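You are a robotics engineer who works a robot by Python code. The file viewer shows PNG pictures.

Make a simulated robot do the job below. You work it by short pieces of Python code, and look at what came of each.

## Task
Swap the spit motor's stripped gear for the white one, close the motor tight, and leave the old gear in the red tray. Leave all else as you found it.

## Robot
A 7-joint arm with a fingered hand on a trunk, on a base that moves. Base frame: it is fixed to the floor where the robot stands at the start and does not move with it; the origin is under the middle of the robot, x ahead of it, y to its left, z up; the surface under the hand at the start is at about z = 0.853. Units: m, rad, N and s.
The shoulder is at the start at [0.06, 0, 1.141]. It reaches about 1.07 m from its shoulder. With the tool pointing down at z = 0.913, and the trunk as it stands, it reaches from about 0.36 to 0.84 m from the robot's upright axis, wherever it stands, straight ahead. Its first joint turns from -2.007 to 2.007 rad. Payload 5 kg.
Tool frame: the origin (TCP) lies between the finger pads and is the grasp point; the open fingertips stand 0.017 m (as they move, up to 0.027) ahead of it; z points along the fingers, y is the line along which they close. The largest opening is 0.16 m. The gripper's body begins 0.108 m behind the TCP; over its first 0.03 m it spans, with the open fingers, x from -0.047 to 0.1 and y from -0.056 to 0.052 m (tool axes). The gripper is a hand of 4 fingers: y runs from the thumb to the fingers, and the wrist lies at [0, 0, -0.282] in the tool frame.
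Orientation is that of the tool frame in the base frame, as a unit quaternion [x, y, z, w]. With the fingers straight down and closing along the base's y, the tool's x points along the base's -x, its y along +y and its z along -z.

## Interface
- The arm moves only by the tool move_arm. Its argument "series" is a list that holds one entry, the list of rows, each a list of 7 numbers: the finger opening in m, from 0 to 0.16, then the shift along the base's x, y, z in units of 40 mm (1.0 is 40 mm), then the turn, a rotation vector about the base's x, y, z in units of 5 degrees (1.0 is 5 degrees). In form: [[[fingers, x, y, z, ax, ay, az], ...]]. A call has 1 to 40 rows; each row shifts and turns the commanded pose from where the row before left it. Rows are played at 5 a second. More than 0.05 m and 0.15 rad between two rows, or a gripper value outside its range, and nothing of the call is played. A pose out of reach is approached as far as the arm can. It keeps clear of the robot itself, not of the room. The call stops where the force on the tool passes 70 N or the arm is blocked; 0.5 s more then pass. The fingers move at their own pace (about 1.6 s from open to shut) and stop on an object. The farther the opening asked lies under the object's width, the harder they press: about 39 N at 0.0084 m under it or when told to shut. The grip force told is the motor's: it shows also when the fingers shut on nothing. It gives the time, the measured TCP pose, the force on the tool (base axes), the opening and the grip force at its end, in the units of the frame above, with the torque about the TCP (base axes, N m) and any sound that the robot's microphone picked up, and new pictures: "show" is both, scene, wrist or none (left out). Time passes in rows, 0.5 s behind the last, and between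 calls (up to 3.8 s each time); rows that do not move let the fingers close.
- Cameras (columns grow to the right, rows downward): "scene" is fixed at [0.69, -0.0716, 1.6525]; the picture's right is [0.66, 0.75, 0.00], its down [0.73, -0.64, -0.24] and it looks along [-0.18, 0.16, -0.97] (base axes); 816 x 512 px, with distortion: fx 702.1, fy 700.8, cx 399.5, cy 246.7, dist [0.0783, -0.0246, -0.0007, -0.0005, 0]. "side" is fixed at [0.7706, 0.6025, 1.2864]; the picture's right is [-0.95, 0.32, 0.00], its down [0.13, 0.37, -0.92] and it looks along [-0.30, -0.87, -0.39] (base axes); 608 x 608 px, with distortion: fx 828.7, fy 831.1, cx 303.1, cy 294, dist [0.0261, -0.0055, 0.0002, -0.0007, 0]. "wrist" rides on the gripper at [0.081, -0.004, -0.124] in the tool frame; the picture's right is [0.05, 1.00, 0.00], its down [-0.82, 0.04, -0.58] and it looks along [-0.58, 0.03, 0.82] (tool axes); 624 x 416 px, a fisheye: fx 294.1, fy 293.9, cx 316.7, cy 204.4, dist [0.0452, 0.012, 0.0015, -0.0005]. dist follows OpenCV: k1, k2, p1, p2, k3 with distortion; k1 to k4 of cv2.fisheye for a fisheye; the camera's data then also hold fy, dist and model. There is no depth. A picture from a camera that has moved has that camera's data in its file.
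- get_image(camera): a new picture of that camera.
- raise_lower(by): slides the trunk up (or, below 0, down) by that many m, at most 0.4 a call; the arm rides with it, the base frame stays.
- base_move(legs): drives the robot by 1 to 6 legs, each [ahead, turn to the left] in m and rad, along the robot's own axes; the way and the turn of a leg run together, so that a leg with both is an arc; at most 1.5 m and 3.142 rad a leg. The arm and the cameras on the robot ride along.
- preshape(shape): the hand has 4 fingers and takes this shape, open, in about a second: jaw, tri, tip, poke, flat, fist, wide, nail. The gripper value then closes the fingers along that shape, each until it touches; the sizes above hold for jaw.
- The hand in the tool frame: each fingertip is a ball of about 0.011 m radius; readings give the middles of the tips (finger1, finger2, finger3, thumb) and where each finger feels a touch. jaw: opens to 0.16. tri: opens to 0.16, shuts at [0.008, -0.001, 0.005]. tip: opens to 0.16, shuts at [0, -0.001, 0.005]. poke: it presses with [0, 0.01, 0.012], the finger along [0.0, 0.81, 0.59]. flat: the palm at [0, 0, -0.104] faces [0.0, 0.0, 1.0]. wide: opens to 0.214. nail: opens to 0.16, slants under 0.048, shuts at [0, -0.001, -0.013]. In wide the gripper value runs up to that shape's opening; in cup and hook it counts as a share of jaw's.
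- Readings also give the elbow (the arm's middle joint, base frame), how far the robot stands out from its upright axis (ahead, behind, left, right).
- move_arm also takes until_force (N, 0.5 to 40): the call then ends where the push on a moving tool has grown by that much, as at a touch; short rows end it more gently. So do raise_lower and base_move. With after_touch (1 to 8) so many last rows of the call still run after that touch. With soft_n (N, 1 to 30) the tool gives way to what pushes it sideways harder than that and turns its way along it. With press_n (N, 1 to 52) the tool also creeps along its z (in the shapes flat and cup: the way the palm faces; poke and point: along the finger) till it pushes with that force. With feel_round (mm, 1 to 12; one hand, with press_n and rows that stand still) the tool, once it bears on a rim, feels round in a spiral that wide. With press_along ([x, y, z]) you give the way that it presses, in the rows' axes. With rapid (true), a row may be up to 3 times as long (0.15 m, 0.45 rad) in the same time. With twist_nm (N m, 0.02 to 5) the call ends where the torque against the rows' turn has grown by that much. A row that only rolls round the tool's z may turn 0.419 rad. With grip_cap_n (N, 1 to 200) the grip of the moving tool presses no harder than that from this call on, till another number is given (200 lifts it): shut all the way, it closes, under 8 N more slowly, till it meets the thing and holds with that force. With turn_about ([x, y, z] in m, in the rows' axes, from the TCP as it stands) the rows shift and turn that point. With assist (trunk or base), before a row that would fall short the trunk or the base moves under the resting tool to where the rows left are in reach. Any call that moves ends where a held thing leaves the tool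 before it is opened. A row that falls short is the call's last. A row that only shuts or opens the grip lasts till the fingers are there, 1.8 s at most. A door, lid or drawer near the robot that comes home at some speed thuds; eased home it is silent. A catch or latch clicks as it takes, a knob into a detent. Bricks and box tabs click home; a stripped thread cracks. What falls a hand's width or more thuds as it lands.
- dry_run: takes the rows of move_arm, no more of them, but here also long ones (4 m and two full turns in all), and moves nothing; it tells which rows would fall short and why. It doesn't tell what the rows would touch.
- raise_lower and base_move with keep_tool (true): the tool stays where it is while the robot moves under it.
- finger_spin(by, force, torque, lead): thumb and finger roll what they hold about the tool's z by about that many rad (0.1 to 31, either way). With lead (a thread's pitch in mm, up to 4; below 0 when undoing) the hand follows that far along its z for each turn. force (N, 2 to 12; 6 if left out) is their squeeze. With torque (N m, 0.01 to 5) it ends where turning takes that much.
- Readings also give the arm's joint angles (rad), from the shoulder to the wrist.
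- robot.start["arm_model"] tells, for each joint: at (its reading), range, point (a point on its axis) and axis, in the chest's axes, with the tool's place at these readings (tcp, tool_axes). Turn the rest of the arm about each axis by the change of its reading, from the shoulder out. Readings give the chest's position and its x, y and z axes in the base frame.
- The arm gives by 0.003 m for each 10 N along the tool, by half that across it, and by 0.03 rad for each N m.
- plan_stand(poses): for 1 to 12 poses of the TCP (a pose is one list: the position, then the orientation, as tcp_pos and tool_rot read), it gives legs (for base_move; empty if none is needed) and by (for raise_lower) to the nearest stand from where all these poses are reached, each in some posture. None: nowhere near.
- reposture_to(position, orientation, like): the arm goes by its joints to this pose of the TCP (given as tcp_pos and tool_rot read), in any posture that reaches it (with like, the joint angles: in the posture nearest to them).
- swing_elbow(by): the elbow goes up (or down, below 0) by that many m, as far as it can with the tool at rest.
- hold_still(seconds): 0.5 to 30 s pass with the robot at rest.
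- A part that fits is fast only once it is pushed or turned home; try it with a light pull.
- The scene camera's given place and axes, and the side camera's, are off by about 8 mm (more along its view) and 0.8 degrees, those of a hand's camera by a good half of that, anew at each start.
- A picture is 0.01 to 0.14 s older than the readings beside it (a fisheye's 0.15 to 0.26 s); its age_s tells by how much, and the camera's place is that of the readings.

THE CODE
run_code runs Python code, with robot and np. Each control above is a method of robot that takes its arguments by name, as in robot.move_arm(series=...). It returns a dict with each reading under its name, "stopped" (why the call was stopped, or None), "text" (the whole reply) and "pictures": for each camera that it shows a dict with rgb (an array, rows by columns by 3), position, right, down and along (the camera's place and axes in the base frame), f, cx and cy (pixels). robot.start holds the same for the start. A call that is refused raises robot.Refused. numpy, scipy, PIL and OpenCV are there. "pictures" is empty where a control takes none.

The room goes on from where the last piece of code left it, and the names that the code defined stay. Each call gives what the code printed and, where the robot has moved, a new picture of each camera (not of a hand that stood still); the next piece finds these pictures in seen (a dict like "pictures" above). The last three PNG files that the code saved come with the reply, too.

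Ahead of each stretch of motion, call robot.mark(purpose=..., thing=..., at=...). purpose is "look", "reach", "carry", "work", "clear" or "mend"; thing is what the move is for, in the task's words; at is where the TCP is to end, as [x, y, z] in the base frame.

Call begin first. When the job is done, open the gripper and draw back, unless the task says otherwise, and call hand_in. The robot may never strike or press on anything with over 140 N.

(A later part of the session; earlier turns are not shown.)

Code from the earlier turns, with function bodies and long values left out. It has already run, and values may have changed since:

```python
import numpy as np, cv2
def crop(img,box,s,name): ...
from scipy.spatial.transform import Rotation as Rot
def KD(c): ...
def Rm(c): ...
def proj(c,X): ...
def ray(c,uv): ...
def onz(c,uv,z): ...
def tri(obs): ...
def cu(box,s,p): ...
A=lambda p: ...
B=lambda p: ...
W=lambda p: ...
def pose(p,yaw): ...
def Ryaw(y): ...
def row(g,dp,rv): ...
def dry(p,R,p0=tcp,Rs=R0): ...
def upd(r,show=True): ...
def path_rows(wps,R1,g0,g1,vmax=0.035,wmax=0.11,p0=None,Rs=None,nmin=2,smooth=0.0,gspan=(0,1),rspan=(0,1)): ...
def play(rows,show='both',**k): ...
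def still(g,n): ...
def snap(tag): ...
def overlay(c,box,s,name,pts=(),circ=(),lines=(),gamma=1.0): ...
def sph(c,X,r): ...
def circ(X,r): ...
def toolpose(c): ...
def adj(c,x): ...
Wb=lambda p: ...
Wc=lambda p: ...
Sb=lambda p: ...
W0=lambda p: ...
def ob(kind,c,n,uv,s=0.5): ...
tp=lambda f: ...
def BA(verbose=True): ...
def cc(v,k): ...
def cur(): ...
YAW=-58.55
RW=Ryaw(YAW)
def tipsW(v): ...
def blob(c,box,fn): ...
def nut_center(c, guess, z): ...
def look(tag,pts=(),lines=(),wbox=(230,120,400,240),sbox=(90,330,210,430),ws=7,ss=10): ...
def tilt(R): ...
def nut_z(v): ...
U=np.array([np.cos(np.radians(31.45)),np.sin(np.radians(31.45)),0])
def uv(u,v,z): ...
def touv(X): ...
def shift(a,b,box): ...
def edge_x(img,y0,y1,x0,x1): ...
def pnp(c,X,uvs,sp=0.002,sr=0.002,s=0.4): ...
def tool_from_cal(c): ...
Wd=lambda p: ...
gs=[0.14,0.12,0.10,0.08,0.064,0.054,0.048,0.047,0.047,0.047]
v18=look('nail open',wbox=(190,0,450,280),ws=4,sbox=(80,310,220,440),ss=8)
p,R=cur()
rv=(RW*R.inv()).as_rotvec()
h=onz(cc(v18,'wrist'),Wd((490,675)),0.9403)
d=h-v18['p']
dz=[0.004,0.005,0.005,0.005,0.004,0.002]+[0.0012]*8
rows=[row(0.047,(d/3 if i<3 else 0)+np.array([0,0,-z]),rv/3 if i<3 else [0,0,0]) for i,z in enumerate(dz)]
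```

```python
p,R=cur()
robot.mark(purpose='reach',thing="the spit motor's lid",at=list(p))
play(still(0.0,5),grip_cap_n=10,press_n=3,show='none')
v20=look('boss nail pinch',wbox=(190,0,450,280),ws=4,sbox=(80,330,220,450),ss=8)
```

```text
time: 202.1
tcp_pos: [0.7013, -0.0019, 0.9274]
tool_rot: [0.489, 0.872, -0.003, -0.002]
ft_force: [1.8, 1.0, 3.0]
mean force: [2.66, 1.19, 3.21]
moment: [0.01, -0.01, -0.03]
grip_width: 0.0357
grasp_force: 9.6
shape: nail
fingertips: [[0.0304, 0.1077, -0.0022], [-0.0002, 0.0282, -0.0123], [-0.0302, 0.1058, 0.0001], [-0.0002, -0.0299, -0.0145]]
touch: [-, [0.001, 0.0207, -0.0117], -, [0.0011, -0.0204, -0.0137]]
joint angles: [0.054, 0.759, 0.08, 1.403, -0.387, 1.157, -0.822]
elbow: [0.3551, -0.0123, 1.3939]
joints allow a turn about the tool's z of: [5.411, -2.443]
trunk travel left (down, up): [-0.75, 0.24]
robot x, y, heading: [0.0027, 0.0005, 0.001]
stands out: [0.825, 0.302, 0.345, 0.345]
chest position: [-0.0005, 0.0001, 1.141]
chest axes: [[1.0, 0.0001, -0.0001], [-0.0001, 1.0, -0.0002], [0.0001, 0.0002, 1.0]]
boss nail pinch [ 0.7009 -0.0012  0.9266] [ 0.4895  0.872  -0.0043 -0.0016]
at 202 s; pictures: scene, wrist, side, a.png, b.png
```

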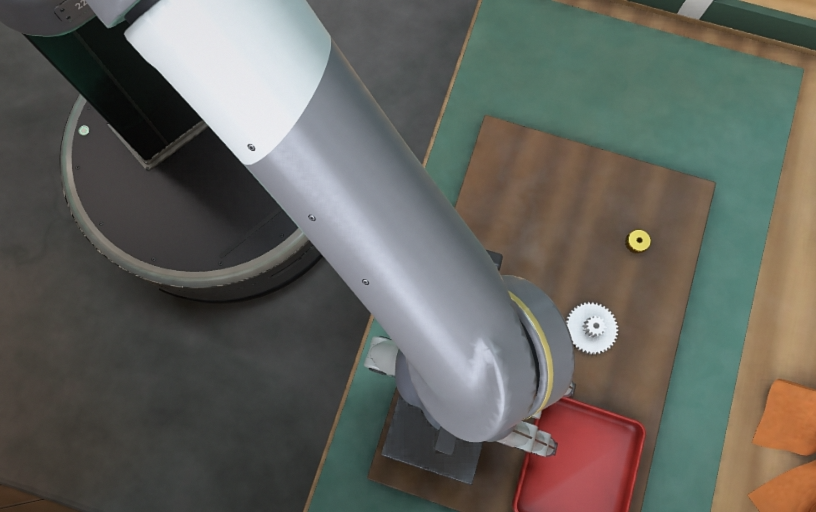

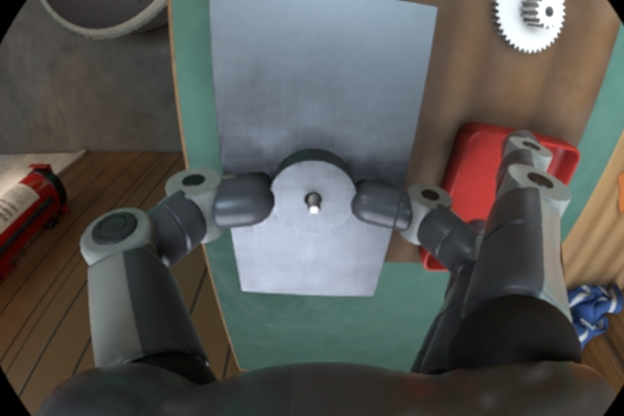

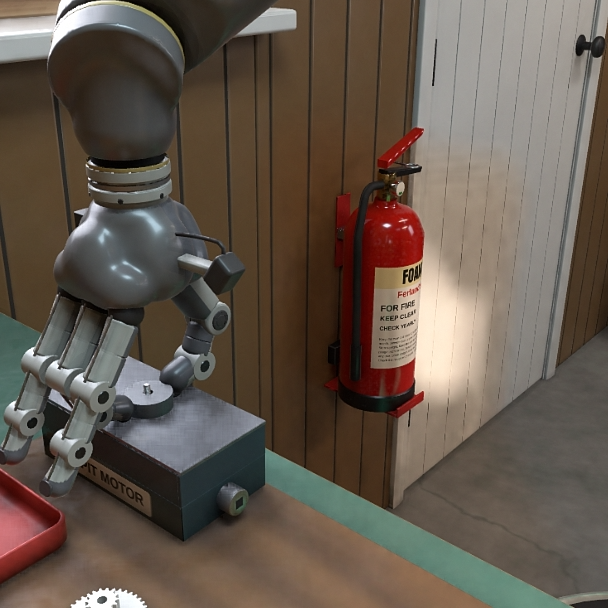

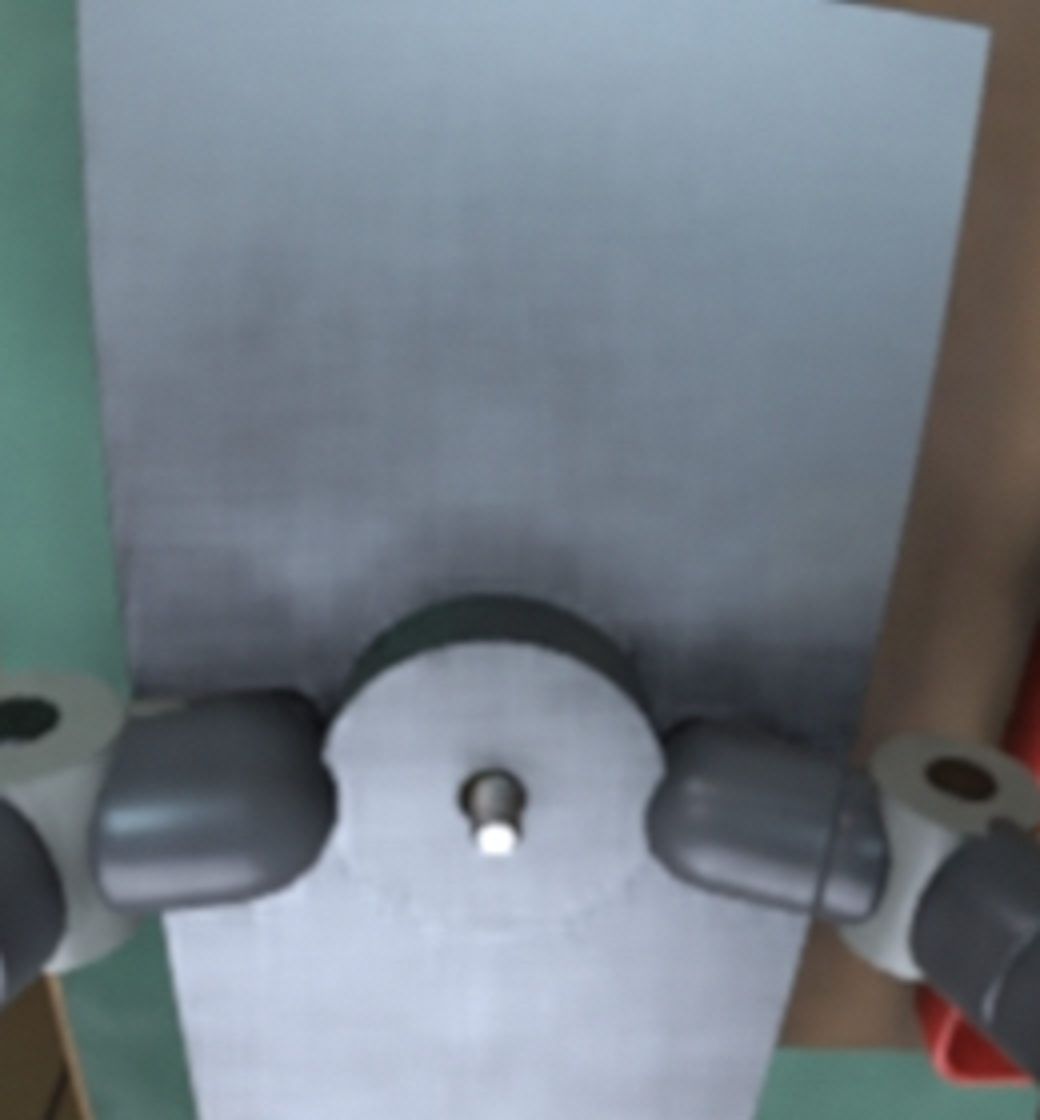

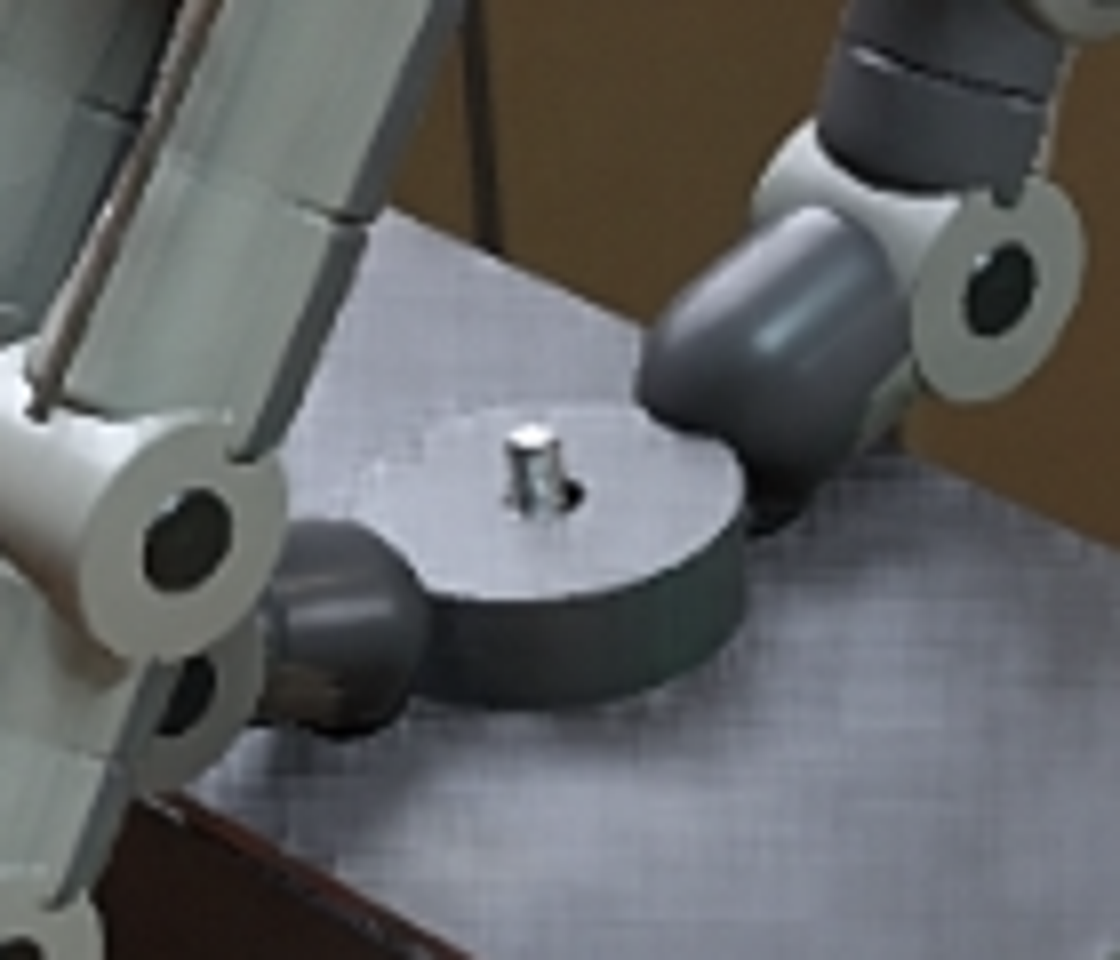

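```python
p,R=cur(); LID_SEAT=(p.copy(),R,v20)
robot.mark(purpose='carry',thing="the spit motor's lid",at=list(p+[0,0,0.048]))
dz=[0.001,0.0015,0.002,0.003,0.004]+[0.005]*7+[0.003]
play([row(0,np.array([0,0,z])+(U*0.0004 if i<2 else 0),[0,0,0]) for i,z in enumerate(dz)]+still(0,3),until_force=11,grip_cap_n=10,show='none')
v21=look('lid lifted',wbox=(170,0,470,320),ws=3,sbox=(0,280,300,560),ss=4)
```

```text
time: 205.5
tcp_pos: [0.7, -0.0007, 0.9745]
tool_rot: [0.489, 0.872, -0.003, -0.002]
ft_force: [-0.2, 0.4, -0.9]
mean force: [-0.11, -0.19, -1.51]
moment: [0.0, 0.04, -0.01]
grip_width: 0.0349
grasp_force: 10.0
shape: nail
fingertips: [[0.0304, 0.1077, -0.0022], [-0.0001, 0.0281, -0.012], [-0.0302, 0.1058, 0.0001], [-0.0002, -0.0299, -0.0145]]
touch: [-, [0.0018, 0.0195, -0.012], -, [0.0028, -0.0192, -0.0142]]
joint angles: [0.052, 0.702, 0.079, 1.374, -0.414, 1.264, -0.862]
elbow: [0.3387, -0.01, 1.411]
joints allow a turn about the tool's z of: [5.411, -2.443]
trunk travel left (down, up): [-0.75, 0.24]
robot x, y, heading: [0.0027, 0.0005, 0.001]
stands out: [0.825, 0.302, 0.345, 0.345]
chest position: [-0.0004, -0.0, 1.141]
chest axes: [[1.0, 0.0, -0.0002], [0.0, 1.0, -0.0001], [0.0002, 0.0001, 1.0]]
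lid lifted [ 0.7005 -0.0019  0.9731] [ 0.4883  0.8727 -0.004  -0.0011]
at 206 s; pictures: scene, wrist, side, a.png, b.png
```

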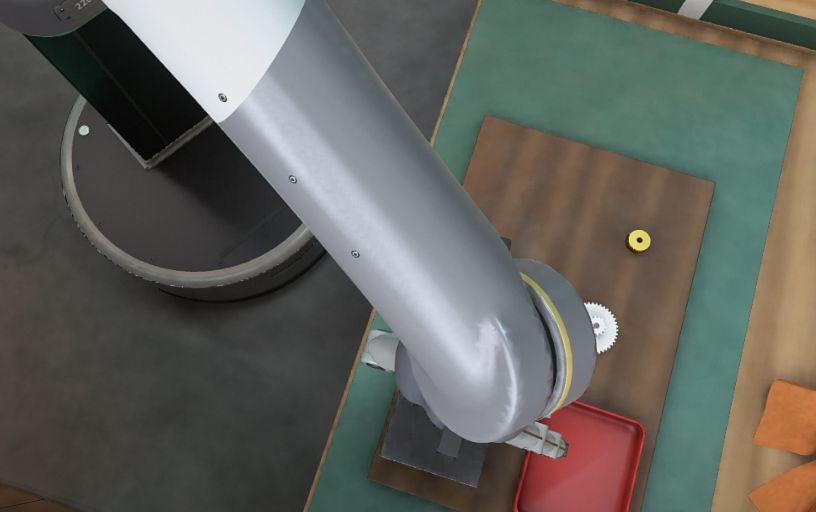

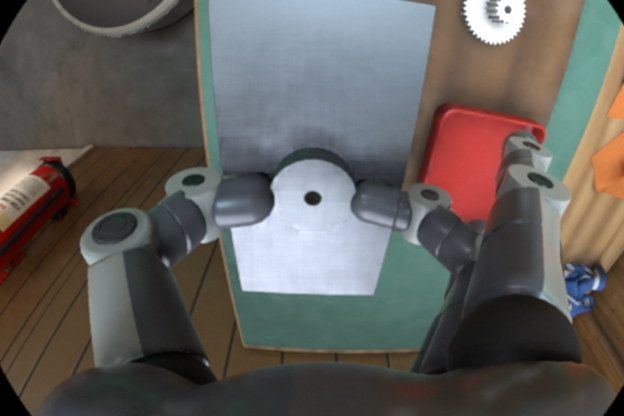

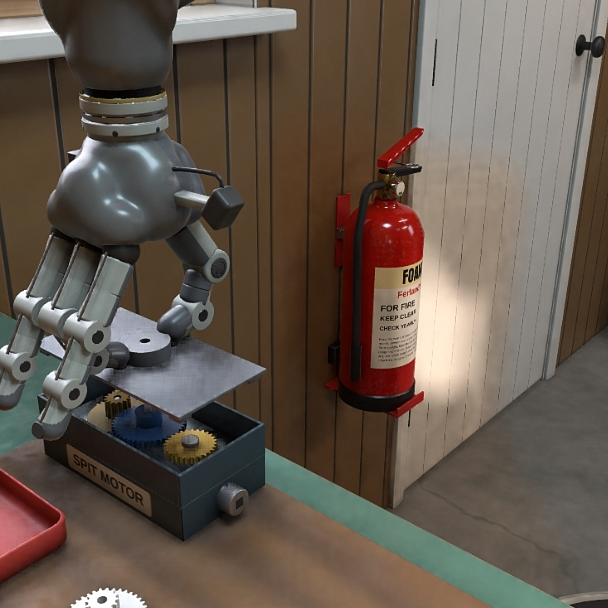

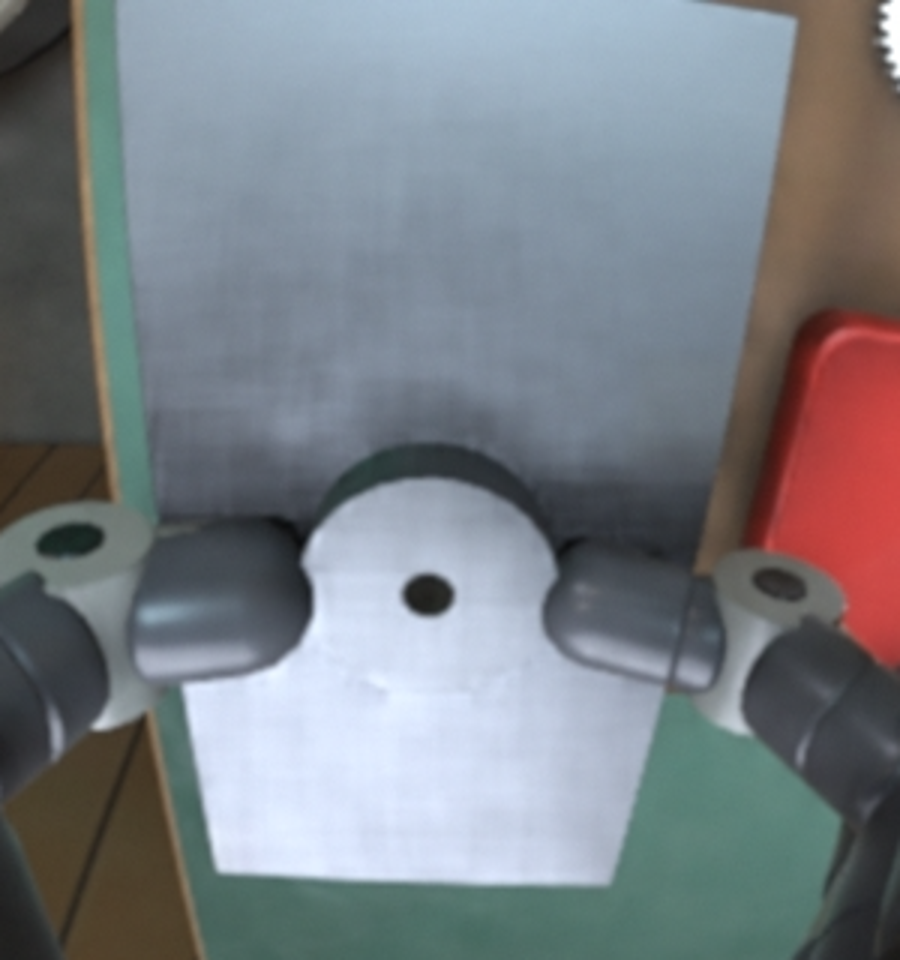

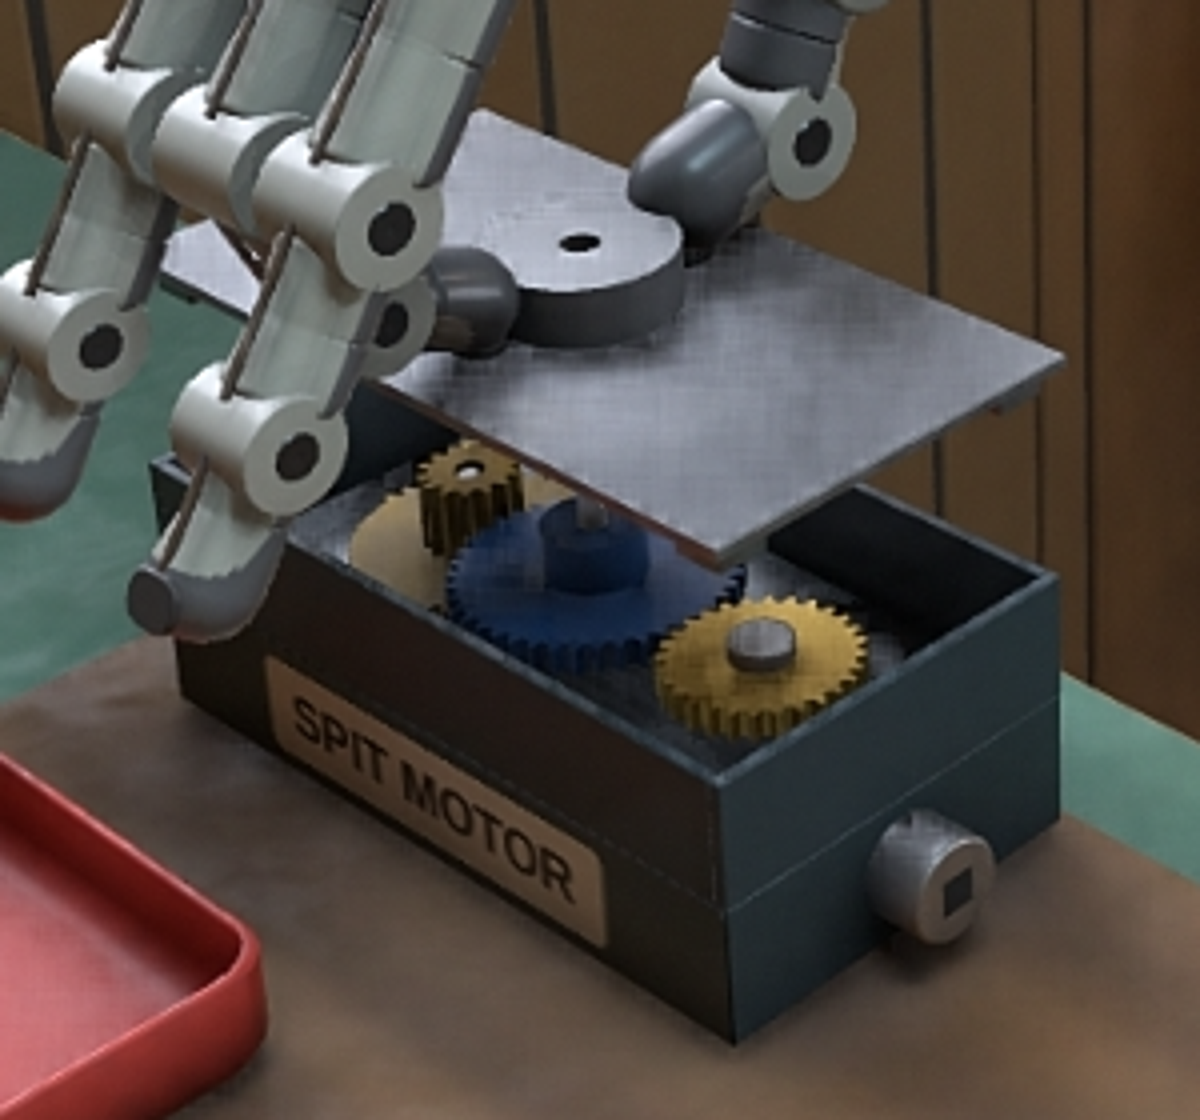

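```python
for n,q in dict(b1=(485,115),b2=(715,182),b3=(368,479),nut=(639.5,240)).items(): print(n,touv(onz(cc(v21,'scene'),q,0.8655 if n!='nut' else 0.8775)))
p,R=cur(); RL=Rot.from_euler('z',90,degrees=True)*R
LP=uv(0.048,0.262,0.8715); print(LP)
robot.mark(purpose='carry',thing="the spit motor's lid",at=list(LP))
rows=path_rows([[LP[0],LP[1],0.98],LP+[0,0,0.013]],RL,0,0,vmax=0.025,wmax=0.11,smooth=0.06,rspan=(0.0,0.8))
print(len(rows)); print(robot.dry_run(series=[rows])['text'])
play(rows,grip_cap_n=10,show='none')
v22=look('lid over board',wbox=(170,0,470,320),ws=3,sbox=(0,280,300,560),ss=4)
crop(v22['scene']['rgb'],(370,270,530,500),5,'b.png')
```

```text
b1 [-0.0468  0.321   0.8655]
b2 [0.2314 0.3182 0.8655]
b3 [-0.0512 -0.119   0.8655]
nut [0.1616 0.2196 0.8775]
[0.6039 0.2469 0.8715]
24
every row is in reach
fingertips at the last pose, as now bent (base frame): [[0.523, 0.324, 0.888], [0.59, 0.271, 0.899], [0.576, 0.352, 0.886], [0.62, 0.222, 0.901]]
time: 210.8
tcp_pos: [0.6058, 0.2472, 0.8869]
tool_rot: [-0.268, 0.963, -0.003, 0.002]
ft_force: [0.4, 0.5, -1.8]
moment: [0.03, 0.04, -0.02]
grip_width: 0.0349
grasp_force: 10.2
shape: nail
fingertips: [[0.0304, 0.1077, -0.0022], [-0.0001, 0.0281, -0.012], [-0.0302, 0.1058, 0.0001], [-0.0002, -0.0299, -0.0145]]
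touch: [-, [0.0017, 0.02, -0.012], -, [0.0023, -0.0194, -0.0138]]
joint angles: [-0.131, 0.756, 0.414, 1.606, -0.646, 1.002, -1.686]
elbow: [0.3463, 0.055, 1.3965]
joints allow a turn about the tool's z of: [6.283, -1.571]
trunk travel left (down, up): [-0.75, 0.24]
robot x, y, heading: [0.0027, 0.0005, 0.001]
stands out: [0.666, 0.302, 0.371, 0.345]
chest position: [-0.0004, 0.0001, 1.141]
chest axes: [[1.0, 0.0, -0.0002], [0.0, 1.0, -0.0002], [0.0002, 0.0002, 1.0]]
lid over board [0.6036 0.2459 0.8849] [-0.2682  0.9634 -0.0022  0.0013]
at 211 s; pictures: scene, wrist, side, a.png, b.png
```

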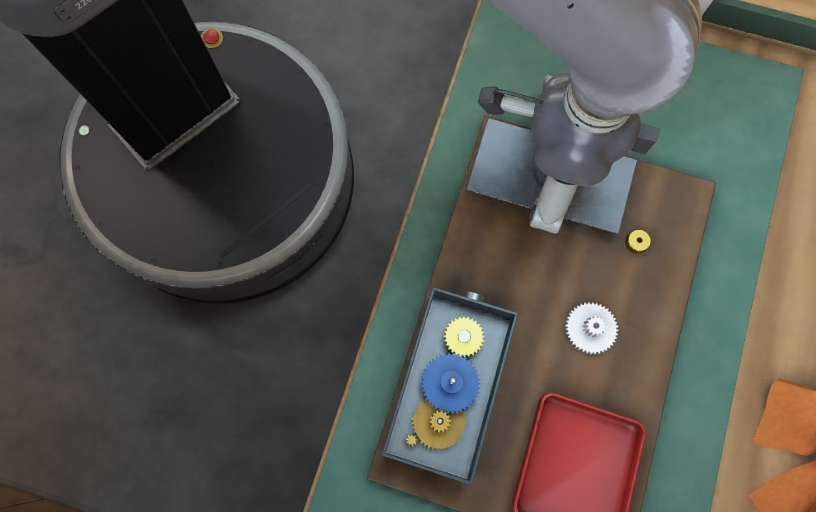

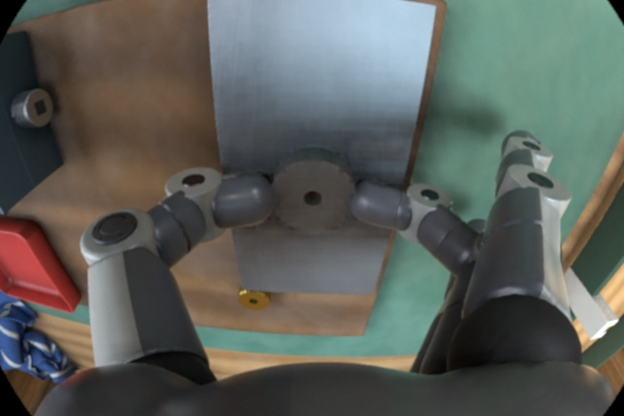

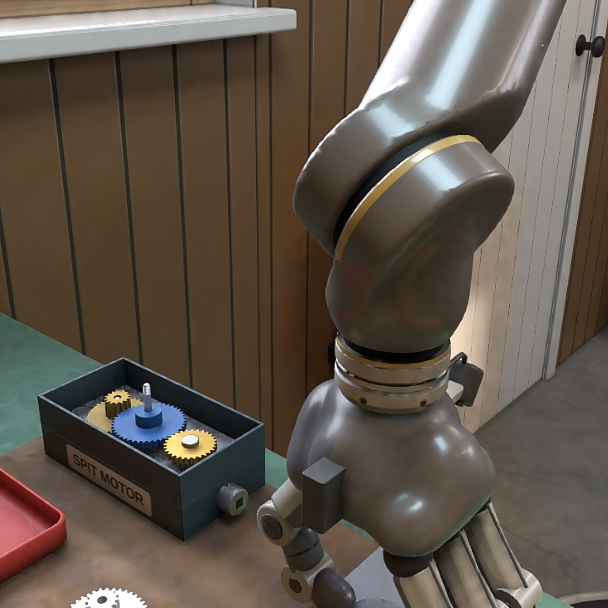

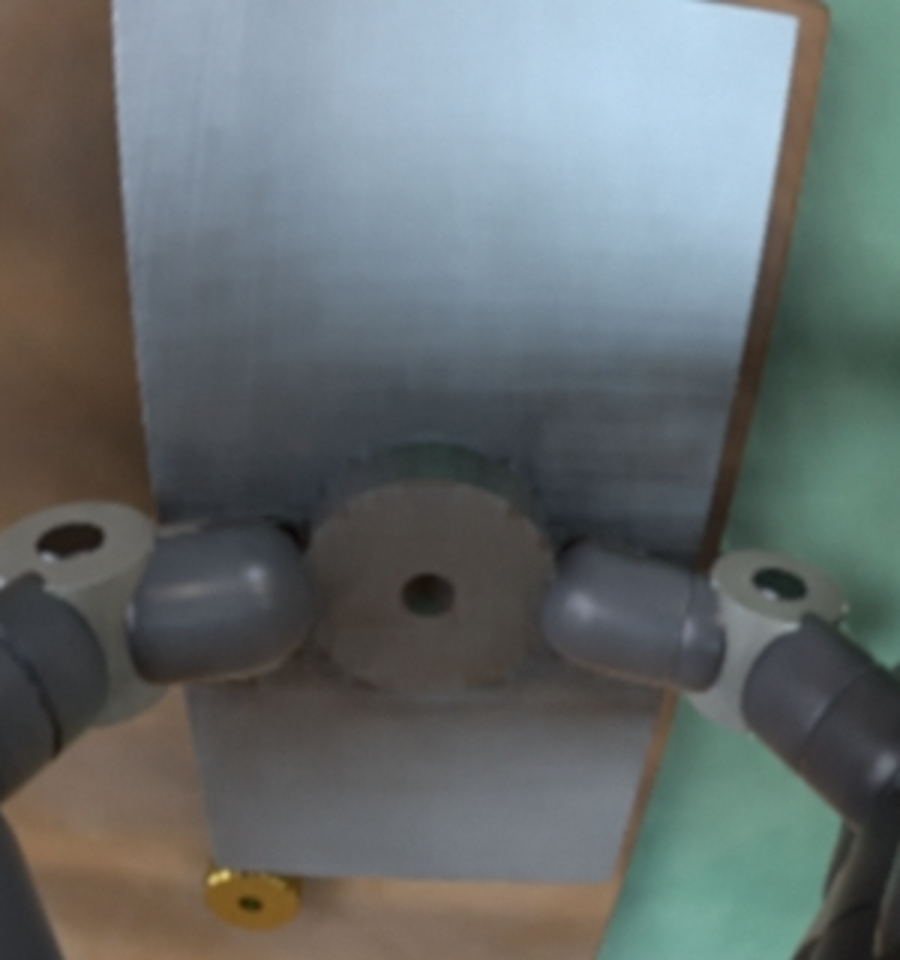

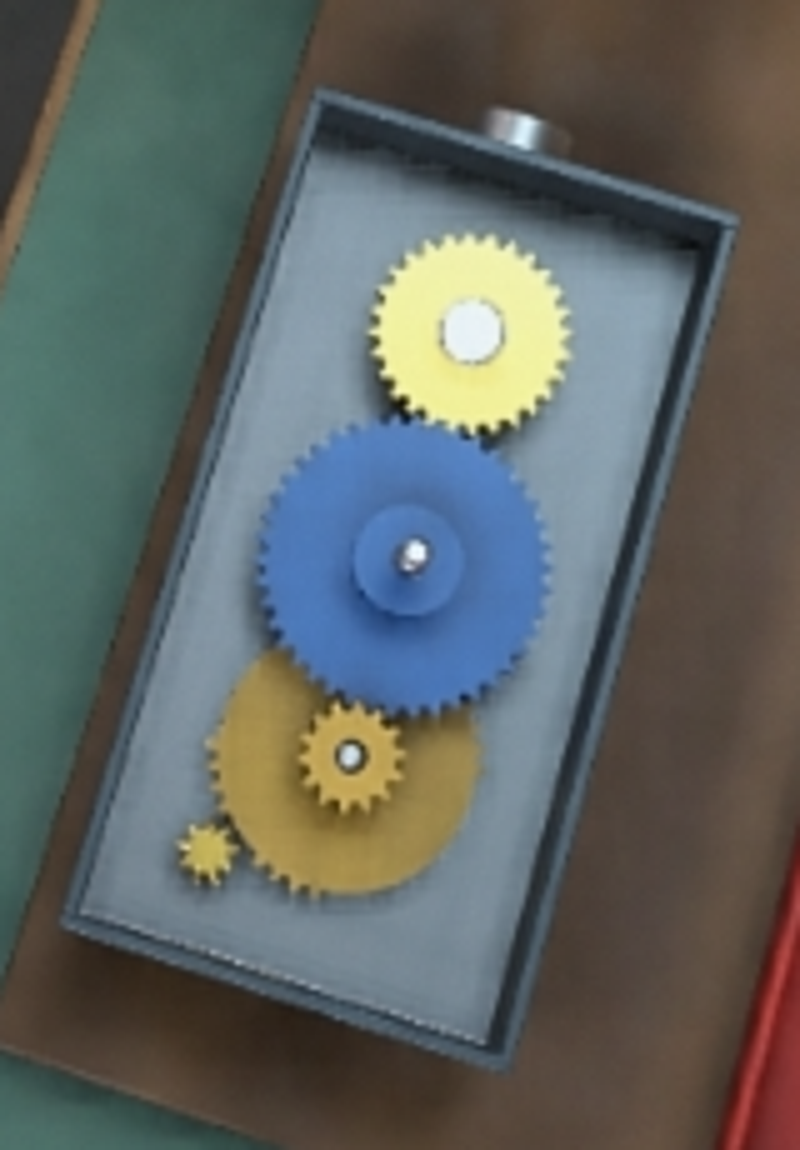

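```python
p,R=cur()
robot.mark(purpose='carry',thing="the spit motor's lid",at=[p[0],p[1],0.8715])
play([row(0,[0,0,-0.003],[0,0,0])]*3+[row(0,[0,0,-0.0013],[0,0,0])]*9,until_force=2.5,grip_cap_n=10,show='none')
v23=snap('lid down'); print(v23['p'])
overlay(cc(v23,'side'),(30,345,275,520),5,'a.png',gamma=0.7)
overlay(cc(v23,'scene'),(395,345,490,460),10,'b.png',gamma=1)
```

```text
time: 213.1
tcp_pos: [0.6047, 0.2473, 0.8726]
tool_rot: [-0.268, 0.963, -0.003, 0.001]
ft_force: [-0.2, 0.7, -0.6]
moment: [0.02, -0.02, -0.05]
grip_width: 0.0352
grasp_force: 9.9
shape: nail
fingertips: [[0.0304, 0.1077, -0.0022], [-0.0001, 0.0281, -0.012], [-0.0302, 0.1058, 0.0001], [-0.0002, -0.0299, -0.0145]]
touch: [-, [0.0029, 0.0199, -0.0111], -, [0.0026, -0.02, -0.0133]]
joint angles: [-0.136, 0.778, 0.407, 1.607, -0.649, 0.976, -1.67]
elbow: [0.3522, 0.0562, 1.3908]
joints allow a turn about the tool's z of: [6.283, -1.571]
trunk travel left (down, up): [-0.75, 0.24]
robot x, y, heading: [0.0027, 0.0005, 0.001]
stands out: [0.666, 0.302, 0.371, 0.345]
chest position: [-0.0004, 0.0001, 1.141]
chest axes: [[1.0, 0.0, -0.0002], [0.0, 1.0, -0.0002], [0.0002, 0.0002, 1.0]]
stopped in row 9: the force on the tool changed by as much as was asked; the commanded pose now lies on the row's line, as far along as the tool got
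[0.6039 0.246  0.8708]
at 213 s; pictures: scene, wrist, side, a.png, b.png
```

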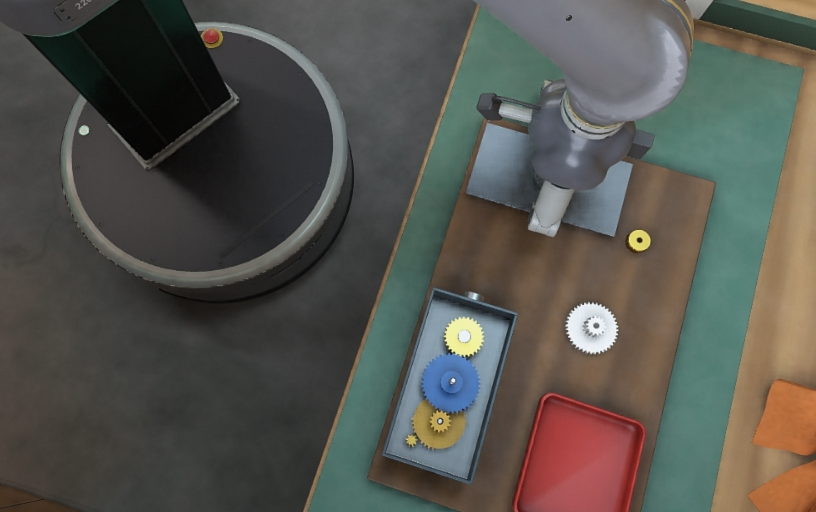

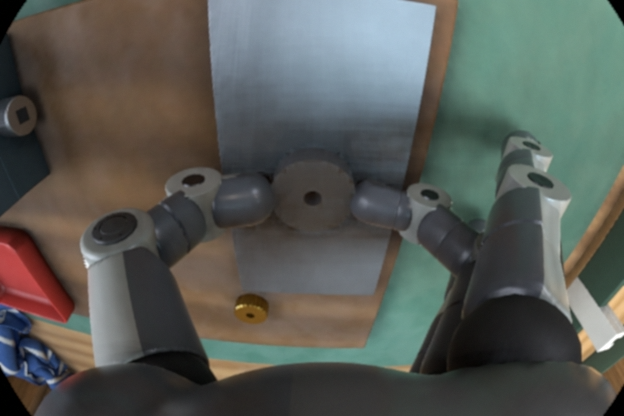

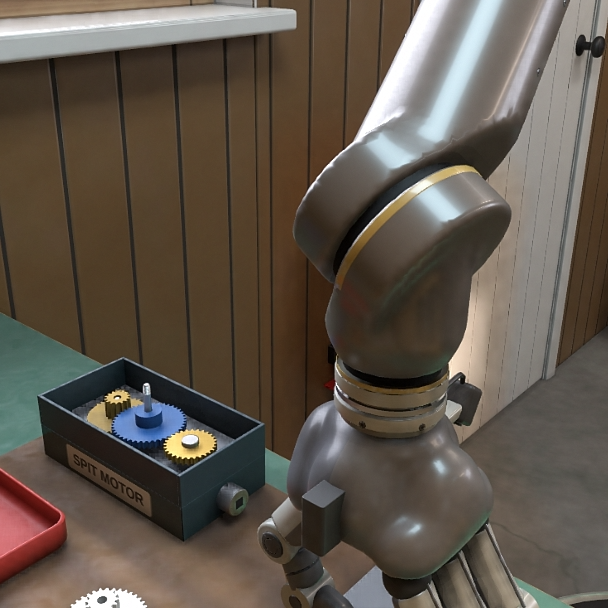

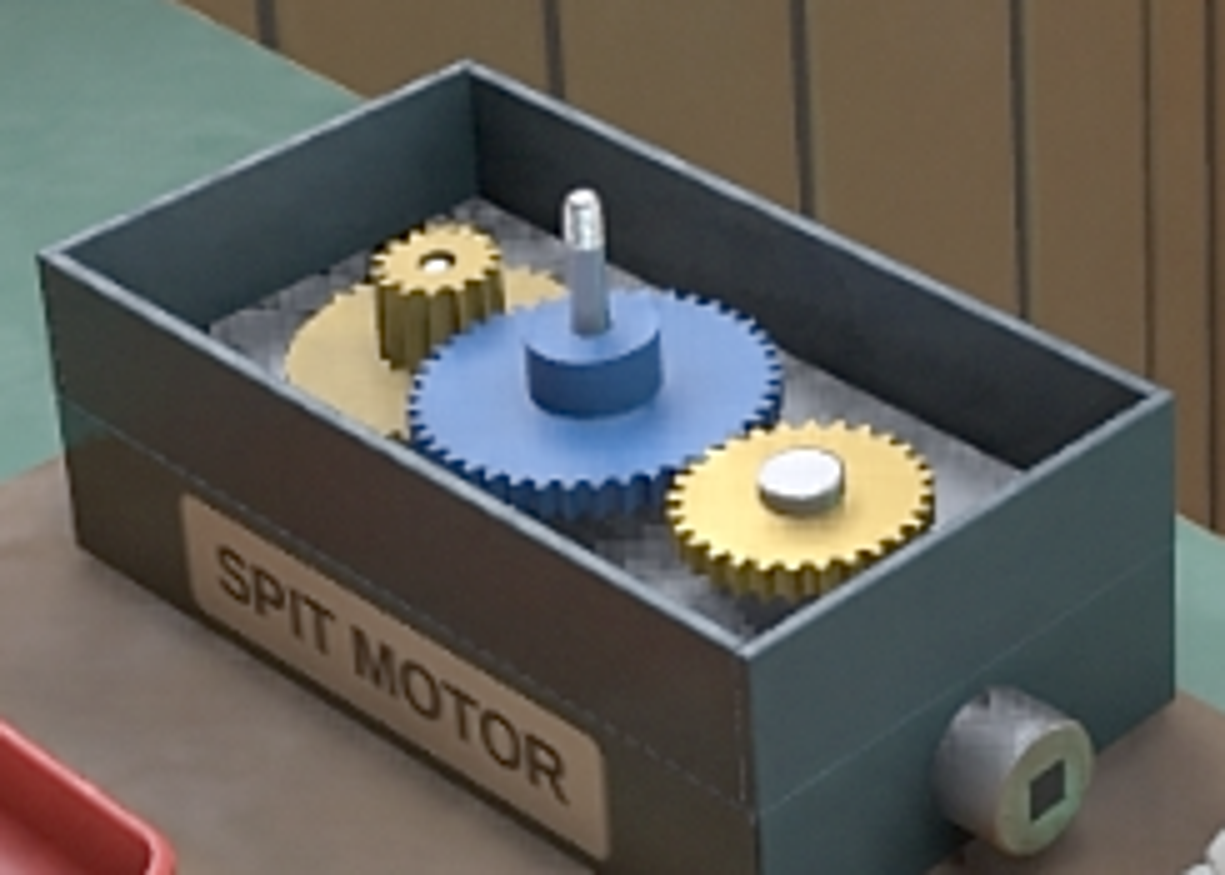

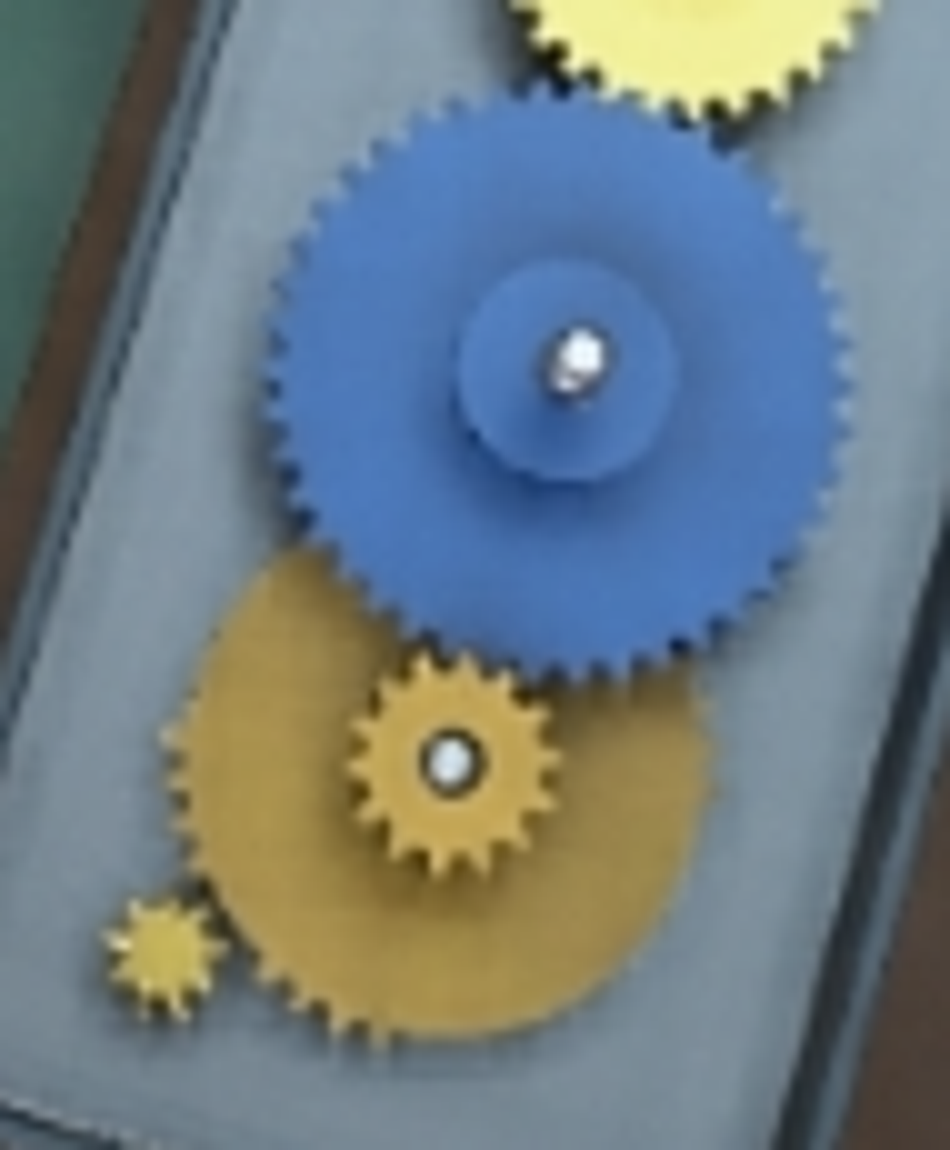

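```python
S1=lambda p:cu((395,345),10,p); S2=lambda p:cu((30,345),5,p); S3=lambda p:cu((370,270),5,p)
cs,cd=cc(v23,'scene'),cc(v23,'side')
M={}
for n,a,b in [('stud',S1((583,351)),S2((583,197))),('tanpin',S1((452,763)),S2((437,260))),('hub',S1((568,371)),S2((591,327))),('bluedisc',S1((560,390)),S2((595,387))),('outcap',S3((472,331)),S2((801,470))),
              ('h_ul',S3((318,88)),S2((1173,394))),('h_ur',S3((739,217)),S2((746,659))),('h_lr',S3((509,1070)),S2((39,255))),('h_ll',S3((61,919)),S2((466,59)))]:
    X,e=tri([(cs,a),(cd,b)]); M[n]=X; print(n,X,touv(X),e)
print('motor pinion',touv(onz(cs,S1((163,958)),0.902)))
c0=M['stud'][:2]; t0=M['tanpin'][:2]
L=[circ([*c0,0.9195],0.0115),circ([*c0,0.9085],0.0115),circ([*c0,0.9085],0.0315),circ([*c0,0.9025],0.0315),circ([*t0,0.917],0.0115),circ([*t0,0.902],0.029),circ([*t0,0.902],0.0115)]
overlay(cd,(75,375,225,475),8,'a.png',lines=L,gamma=0.7)
overlay(cs,(395,345,490,460),10,'b.png',lines=L)
```

```text
stud [ 0.7006 -0.0007  0.9485] [0.0012 0.0004 0.9485] [array([0.1, 0.2]), array([ 0.3, -0. ])]
tanpin [ 0.7221 -0.0354  0.9212] [ 0.0015 -0.0404  0.9212] [array([0.1, 0.1]), array([ 0.1, -0. ])]
hub [ 0.701  -0.0009  0.9239] [ 0.0016 -0.      0.9239] [array([0. , 0.1]), array([ 0.1, -0. ])]
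bluedisc [ 0.7015 -0.0017  0.9119] [ 0.0016 -0.0009  0.9119] [array([-0.2, -0.3]), array([-0.5,  0.1])]
outcap [0.6749 0.0413 0.917 ] [0.0012 0.0496 0.917 ] [array([0., 0.]), array([ 0.1, -0. ])]
h_ul [0.6159 0.0502 0.9247] [-0.0444  0.088   0.9247] [array([-0.1, -0.1]), array([-0.2,  0. ])]
h_ur [0.694  0.0981 0.9244] [0.0473 0.0881 0.9244] [array([0.1, 0.1]), array([ 0.2, -0. ])]
h_lr [ 0.7861 -0.0517  0.9249] [ 0.0477 -0.0877  0.9249] [array([0.1, 0.1]), array([ 0.1, -0. ])]
h_ll [ 0.7079 -0.0996  0.9254] [-0.044  -0.0878  0.9254] [array([0.4, 0.5]), array([ 0.7, -0.1])]
motor pinion [-0.0203 -0.0674  0.902 ]
at 213 s; pictures: a.png, b.png
```

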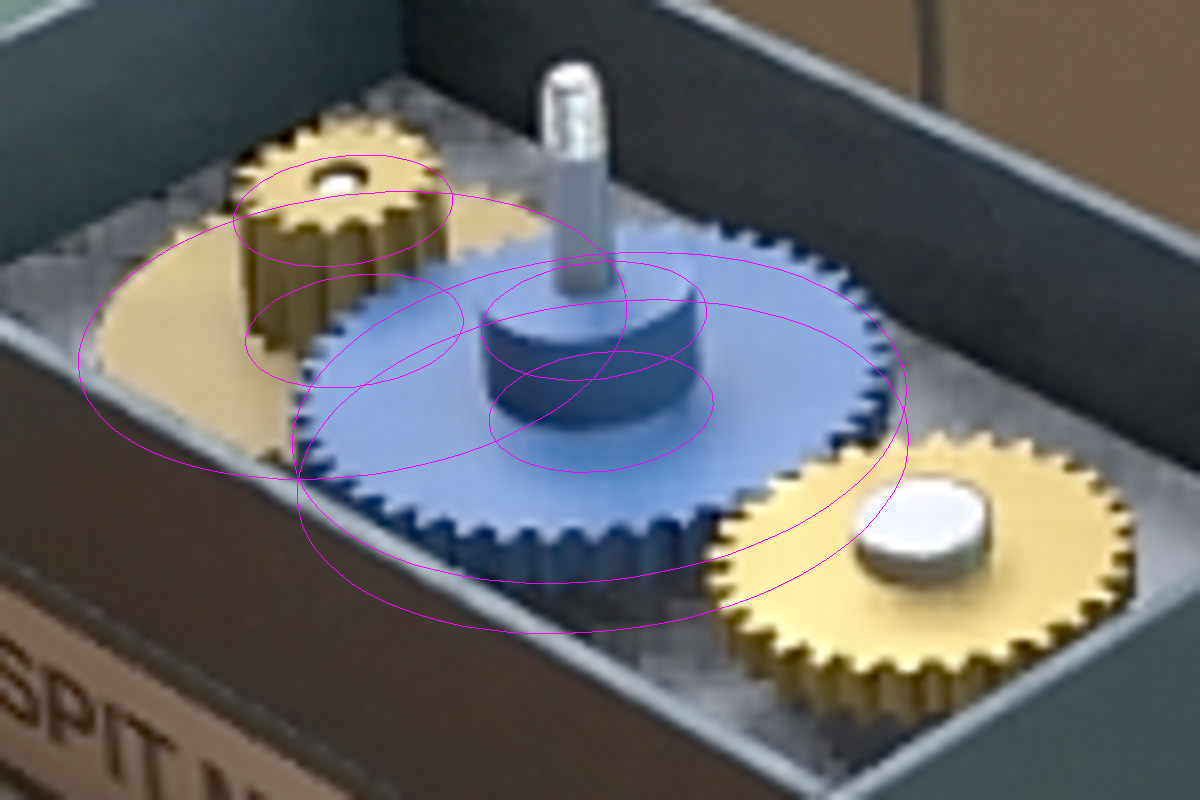

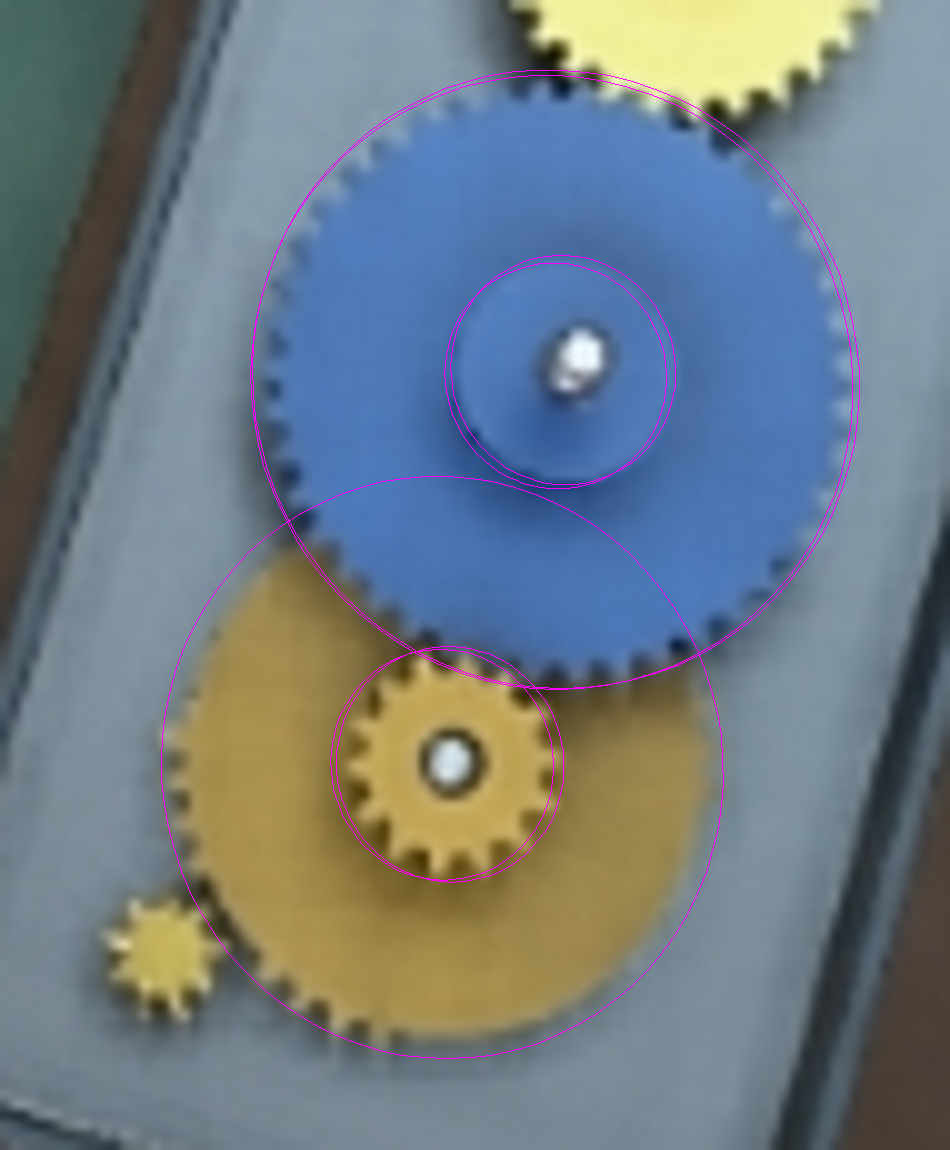

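```python
p,R=cur(); LID_REST=(p.copy(),R,v23)
robot.mark(purpose='clear',thing="the spit motor's lid",at=list(p+[0,0,0.045]))
play([row(0.040,[0,0,0],[0,0,0]),row(0.046,[0,0,0.001],[0,0,0]),row(0.047,[0,0,0.006],[0,0,0]),row(0.047,[0,0,0.012],[0,0,0]),row(0.047,[0,0,0.015],[0,0,0]),row(0.06,[0,0,0.012],[0,0,0])],show='none')
v24=snap('lid released')
ST=np.array([0.7008,-0.0008]); YG=YAW+45; RG=Ryaw(YG)
tgt=[*ST,0.985]
robot.mark(purpose='reach',thing="the blue gear that covers the stripped gear",at=tgt)
upd(robot.preshape(shape='tip'),False)
p,R=cur()
rows=path_rows([[p[0]+0.01,p[1]-0.03,0.995],tgt],RG,0.16,0.034,vmax=0.03,smooth=0.06,gspan=(0,0.75))+still(0.034,2)
play(rows,show='none')
upd(robot.hold_still(seconds=0.5),False)
v25=look('over blue',wbox=(200,10,440,250),ws=5,sbox=(30,280,280,520),ss=5)
```

```text
time: 215.0
tcp_pos: [0.6036, 0.2468, 0.9173]
tool_rot: [-0.268, 0.963, -0.002, 0.002]
ft_force: [0.0, 0.2, -0.5]
moment: [-0.01, 0.01, 0.0]
grip_width: 0.0574
grasp_force: 0.1
shape: nail
fingertips: [[0.0302, 0.1235, -0.0154], [0.0004, 0.0401, -0.0026], [-0.0298, 0.1245, -0.0154], [0.0005, -0.0418, -0.0046]]
joint angles: [-0.12, 0.709, 0.428, 1.602, -0.641, 1.059, -1.719]
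elbow: [0.3371, 0.0484, 1.4129]
joints allow a turn about the tool's z of: [6.283, -1.396]
trunk travel left (down, up): [-0.75, 0.24]
robot x, y, heading: [0.0027, 0.0005, 0.001]
stands out: [0.667, 0.302, 0.387, 0.345]
chest position: [-0.0005, 0.0001, 1.141]
chest axes: [[1.0, 0.0, -0.0001], [0.0, 1.0, -0.0001], [0.0001, 0.0001, 1.0]]
time: 219.6
tcp_pos: [0.7018, 0.0006, 0.9885]
tool_rot: [0.114, 0.993, 0.0, 0.001]
ft_force: [-0.3, 0.7, 0.4]
mean force: [-0.03, -0.17, 0.01]
moment: [0.04, -0.02, -0.05]
grip_width: 0.0347
grasp_force: 0.0
shape: tip
fingertips: [[0.0294, 0.1233, -0.0129], [0.0005, 0.0277, 0.0064], [-0.0299, 0.1246, -0.0146], [-0.0007, -0.0298, 0.0044]]
joint angles: [0.154, 0.693, 0.239, 1.372, -0.532, 1.29, -1.592]
elbow: [0.3345, -0.0321, 1.4145]
joints allow a turn about the tool's z of: [6.283, -1.571]
trunk travel left (down, up): [-0.75, 0.24]
robot x, y, heading: [0.0027, 0.0005, 0.001]
stands out: [0.774, 0.302, 0.345, 0.345]
chest position: [-0.0004, -0.0001, 1.141]
chest axes: [[1.0, 0.0, -0.0001], [0.0, 1.0, 0.0], [0.0001, 0.0, 1.0]]
over blue [ 0.7009 -0.0009  0.988 ] [ 0.115   0.9934 -0.0005  0.0026]
at 220 s; pictures: scene, wrist, side, a.png, b.png
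```

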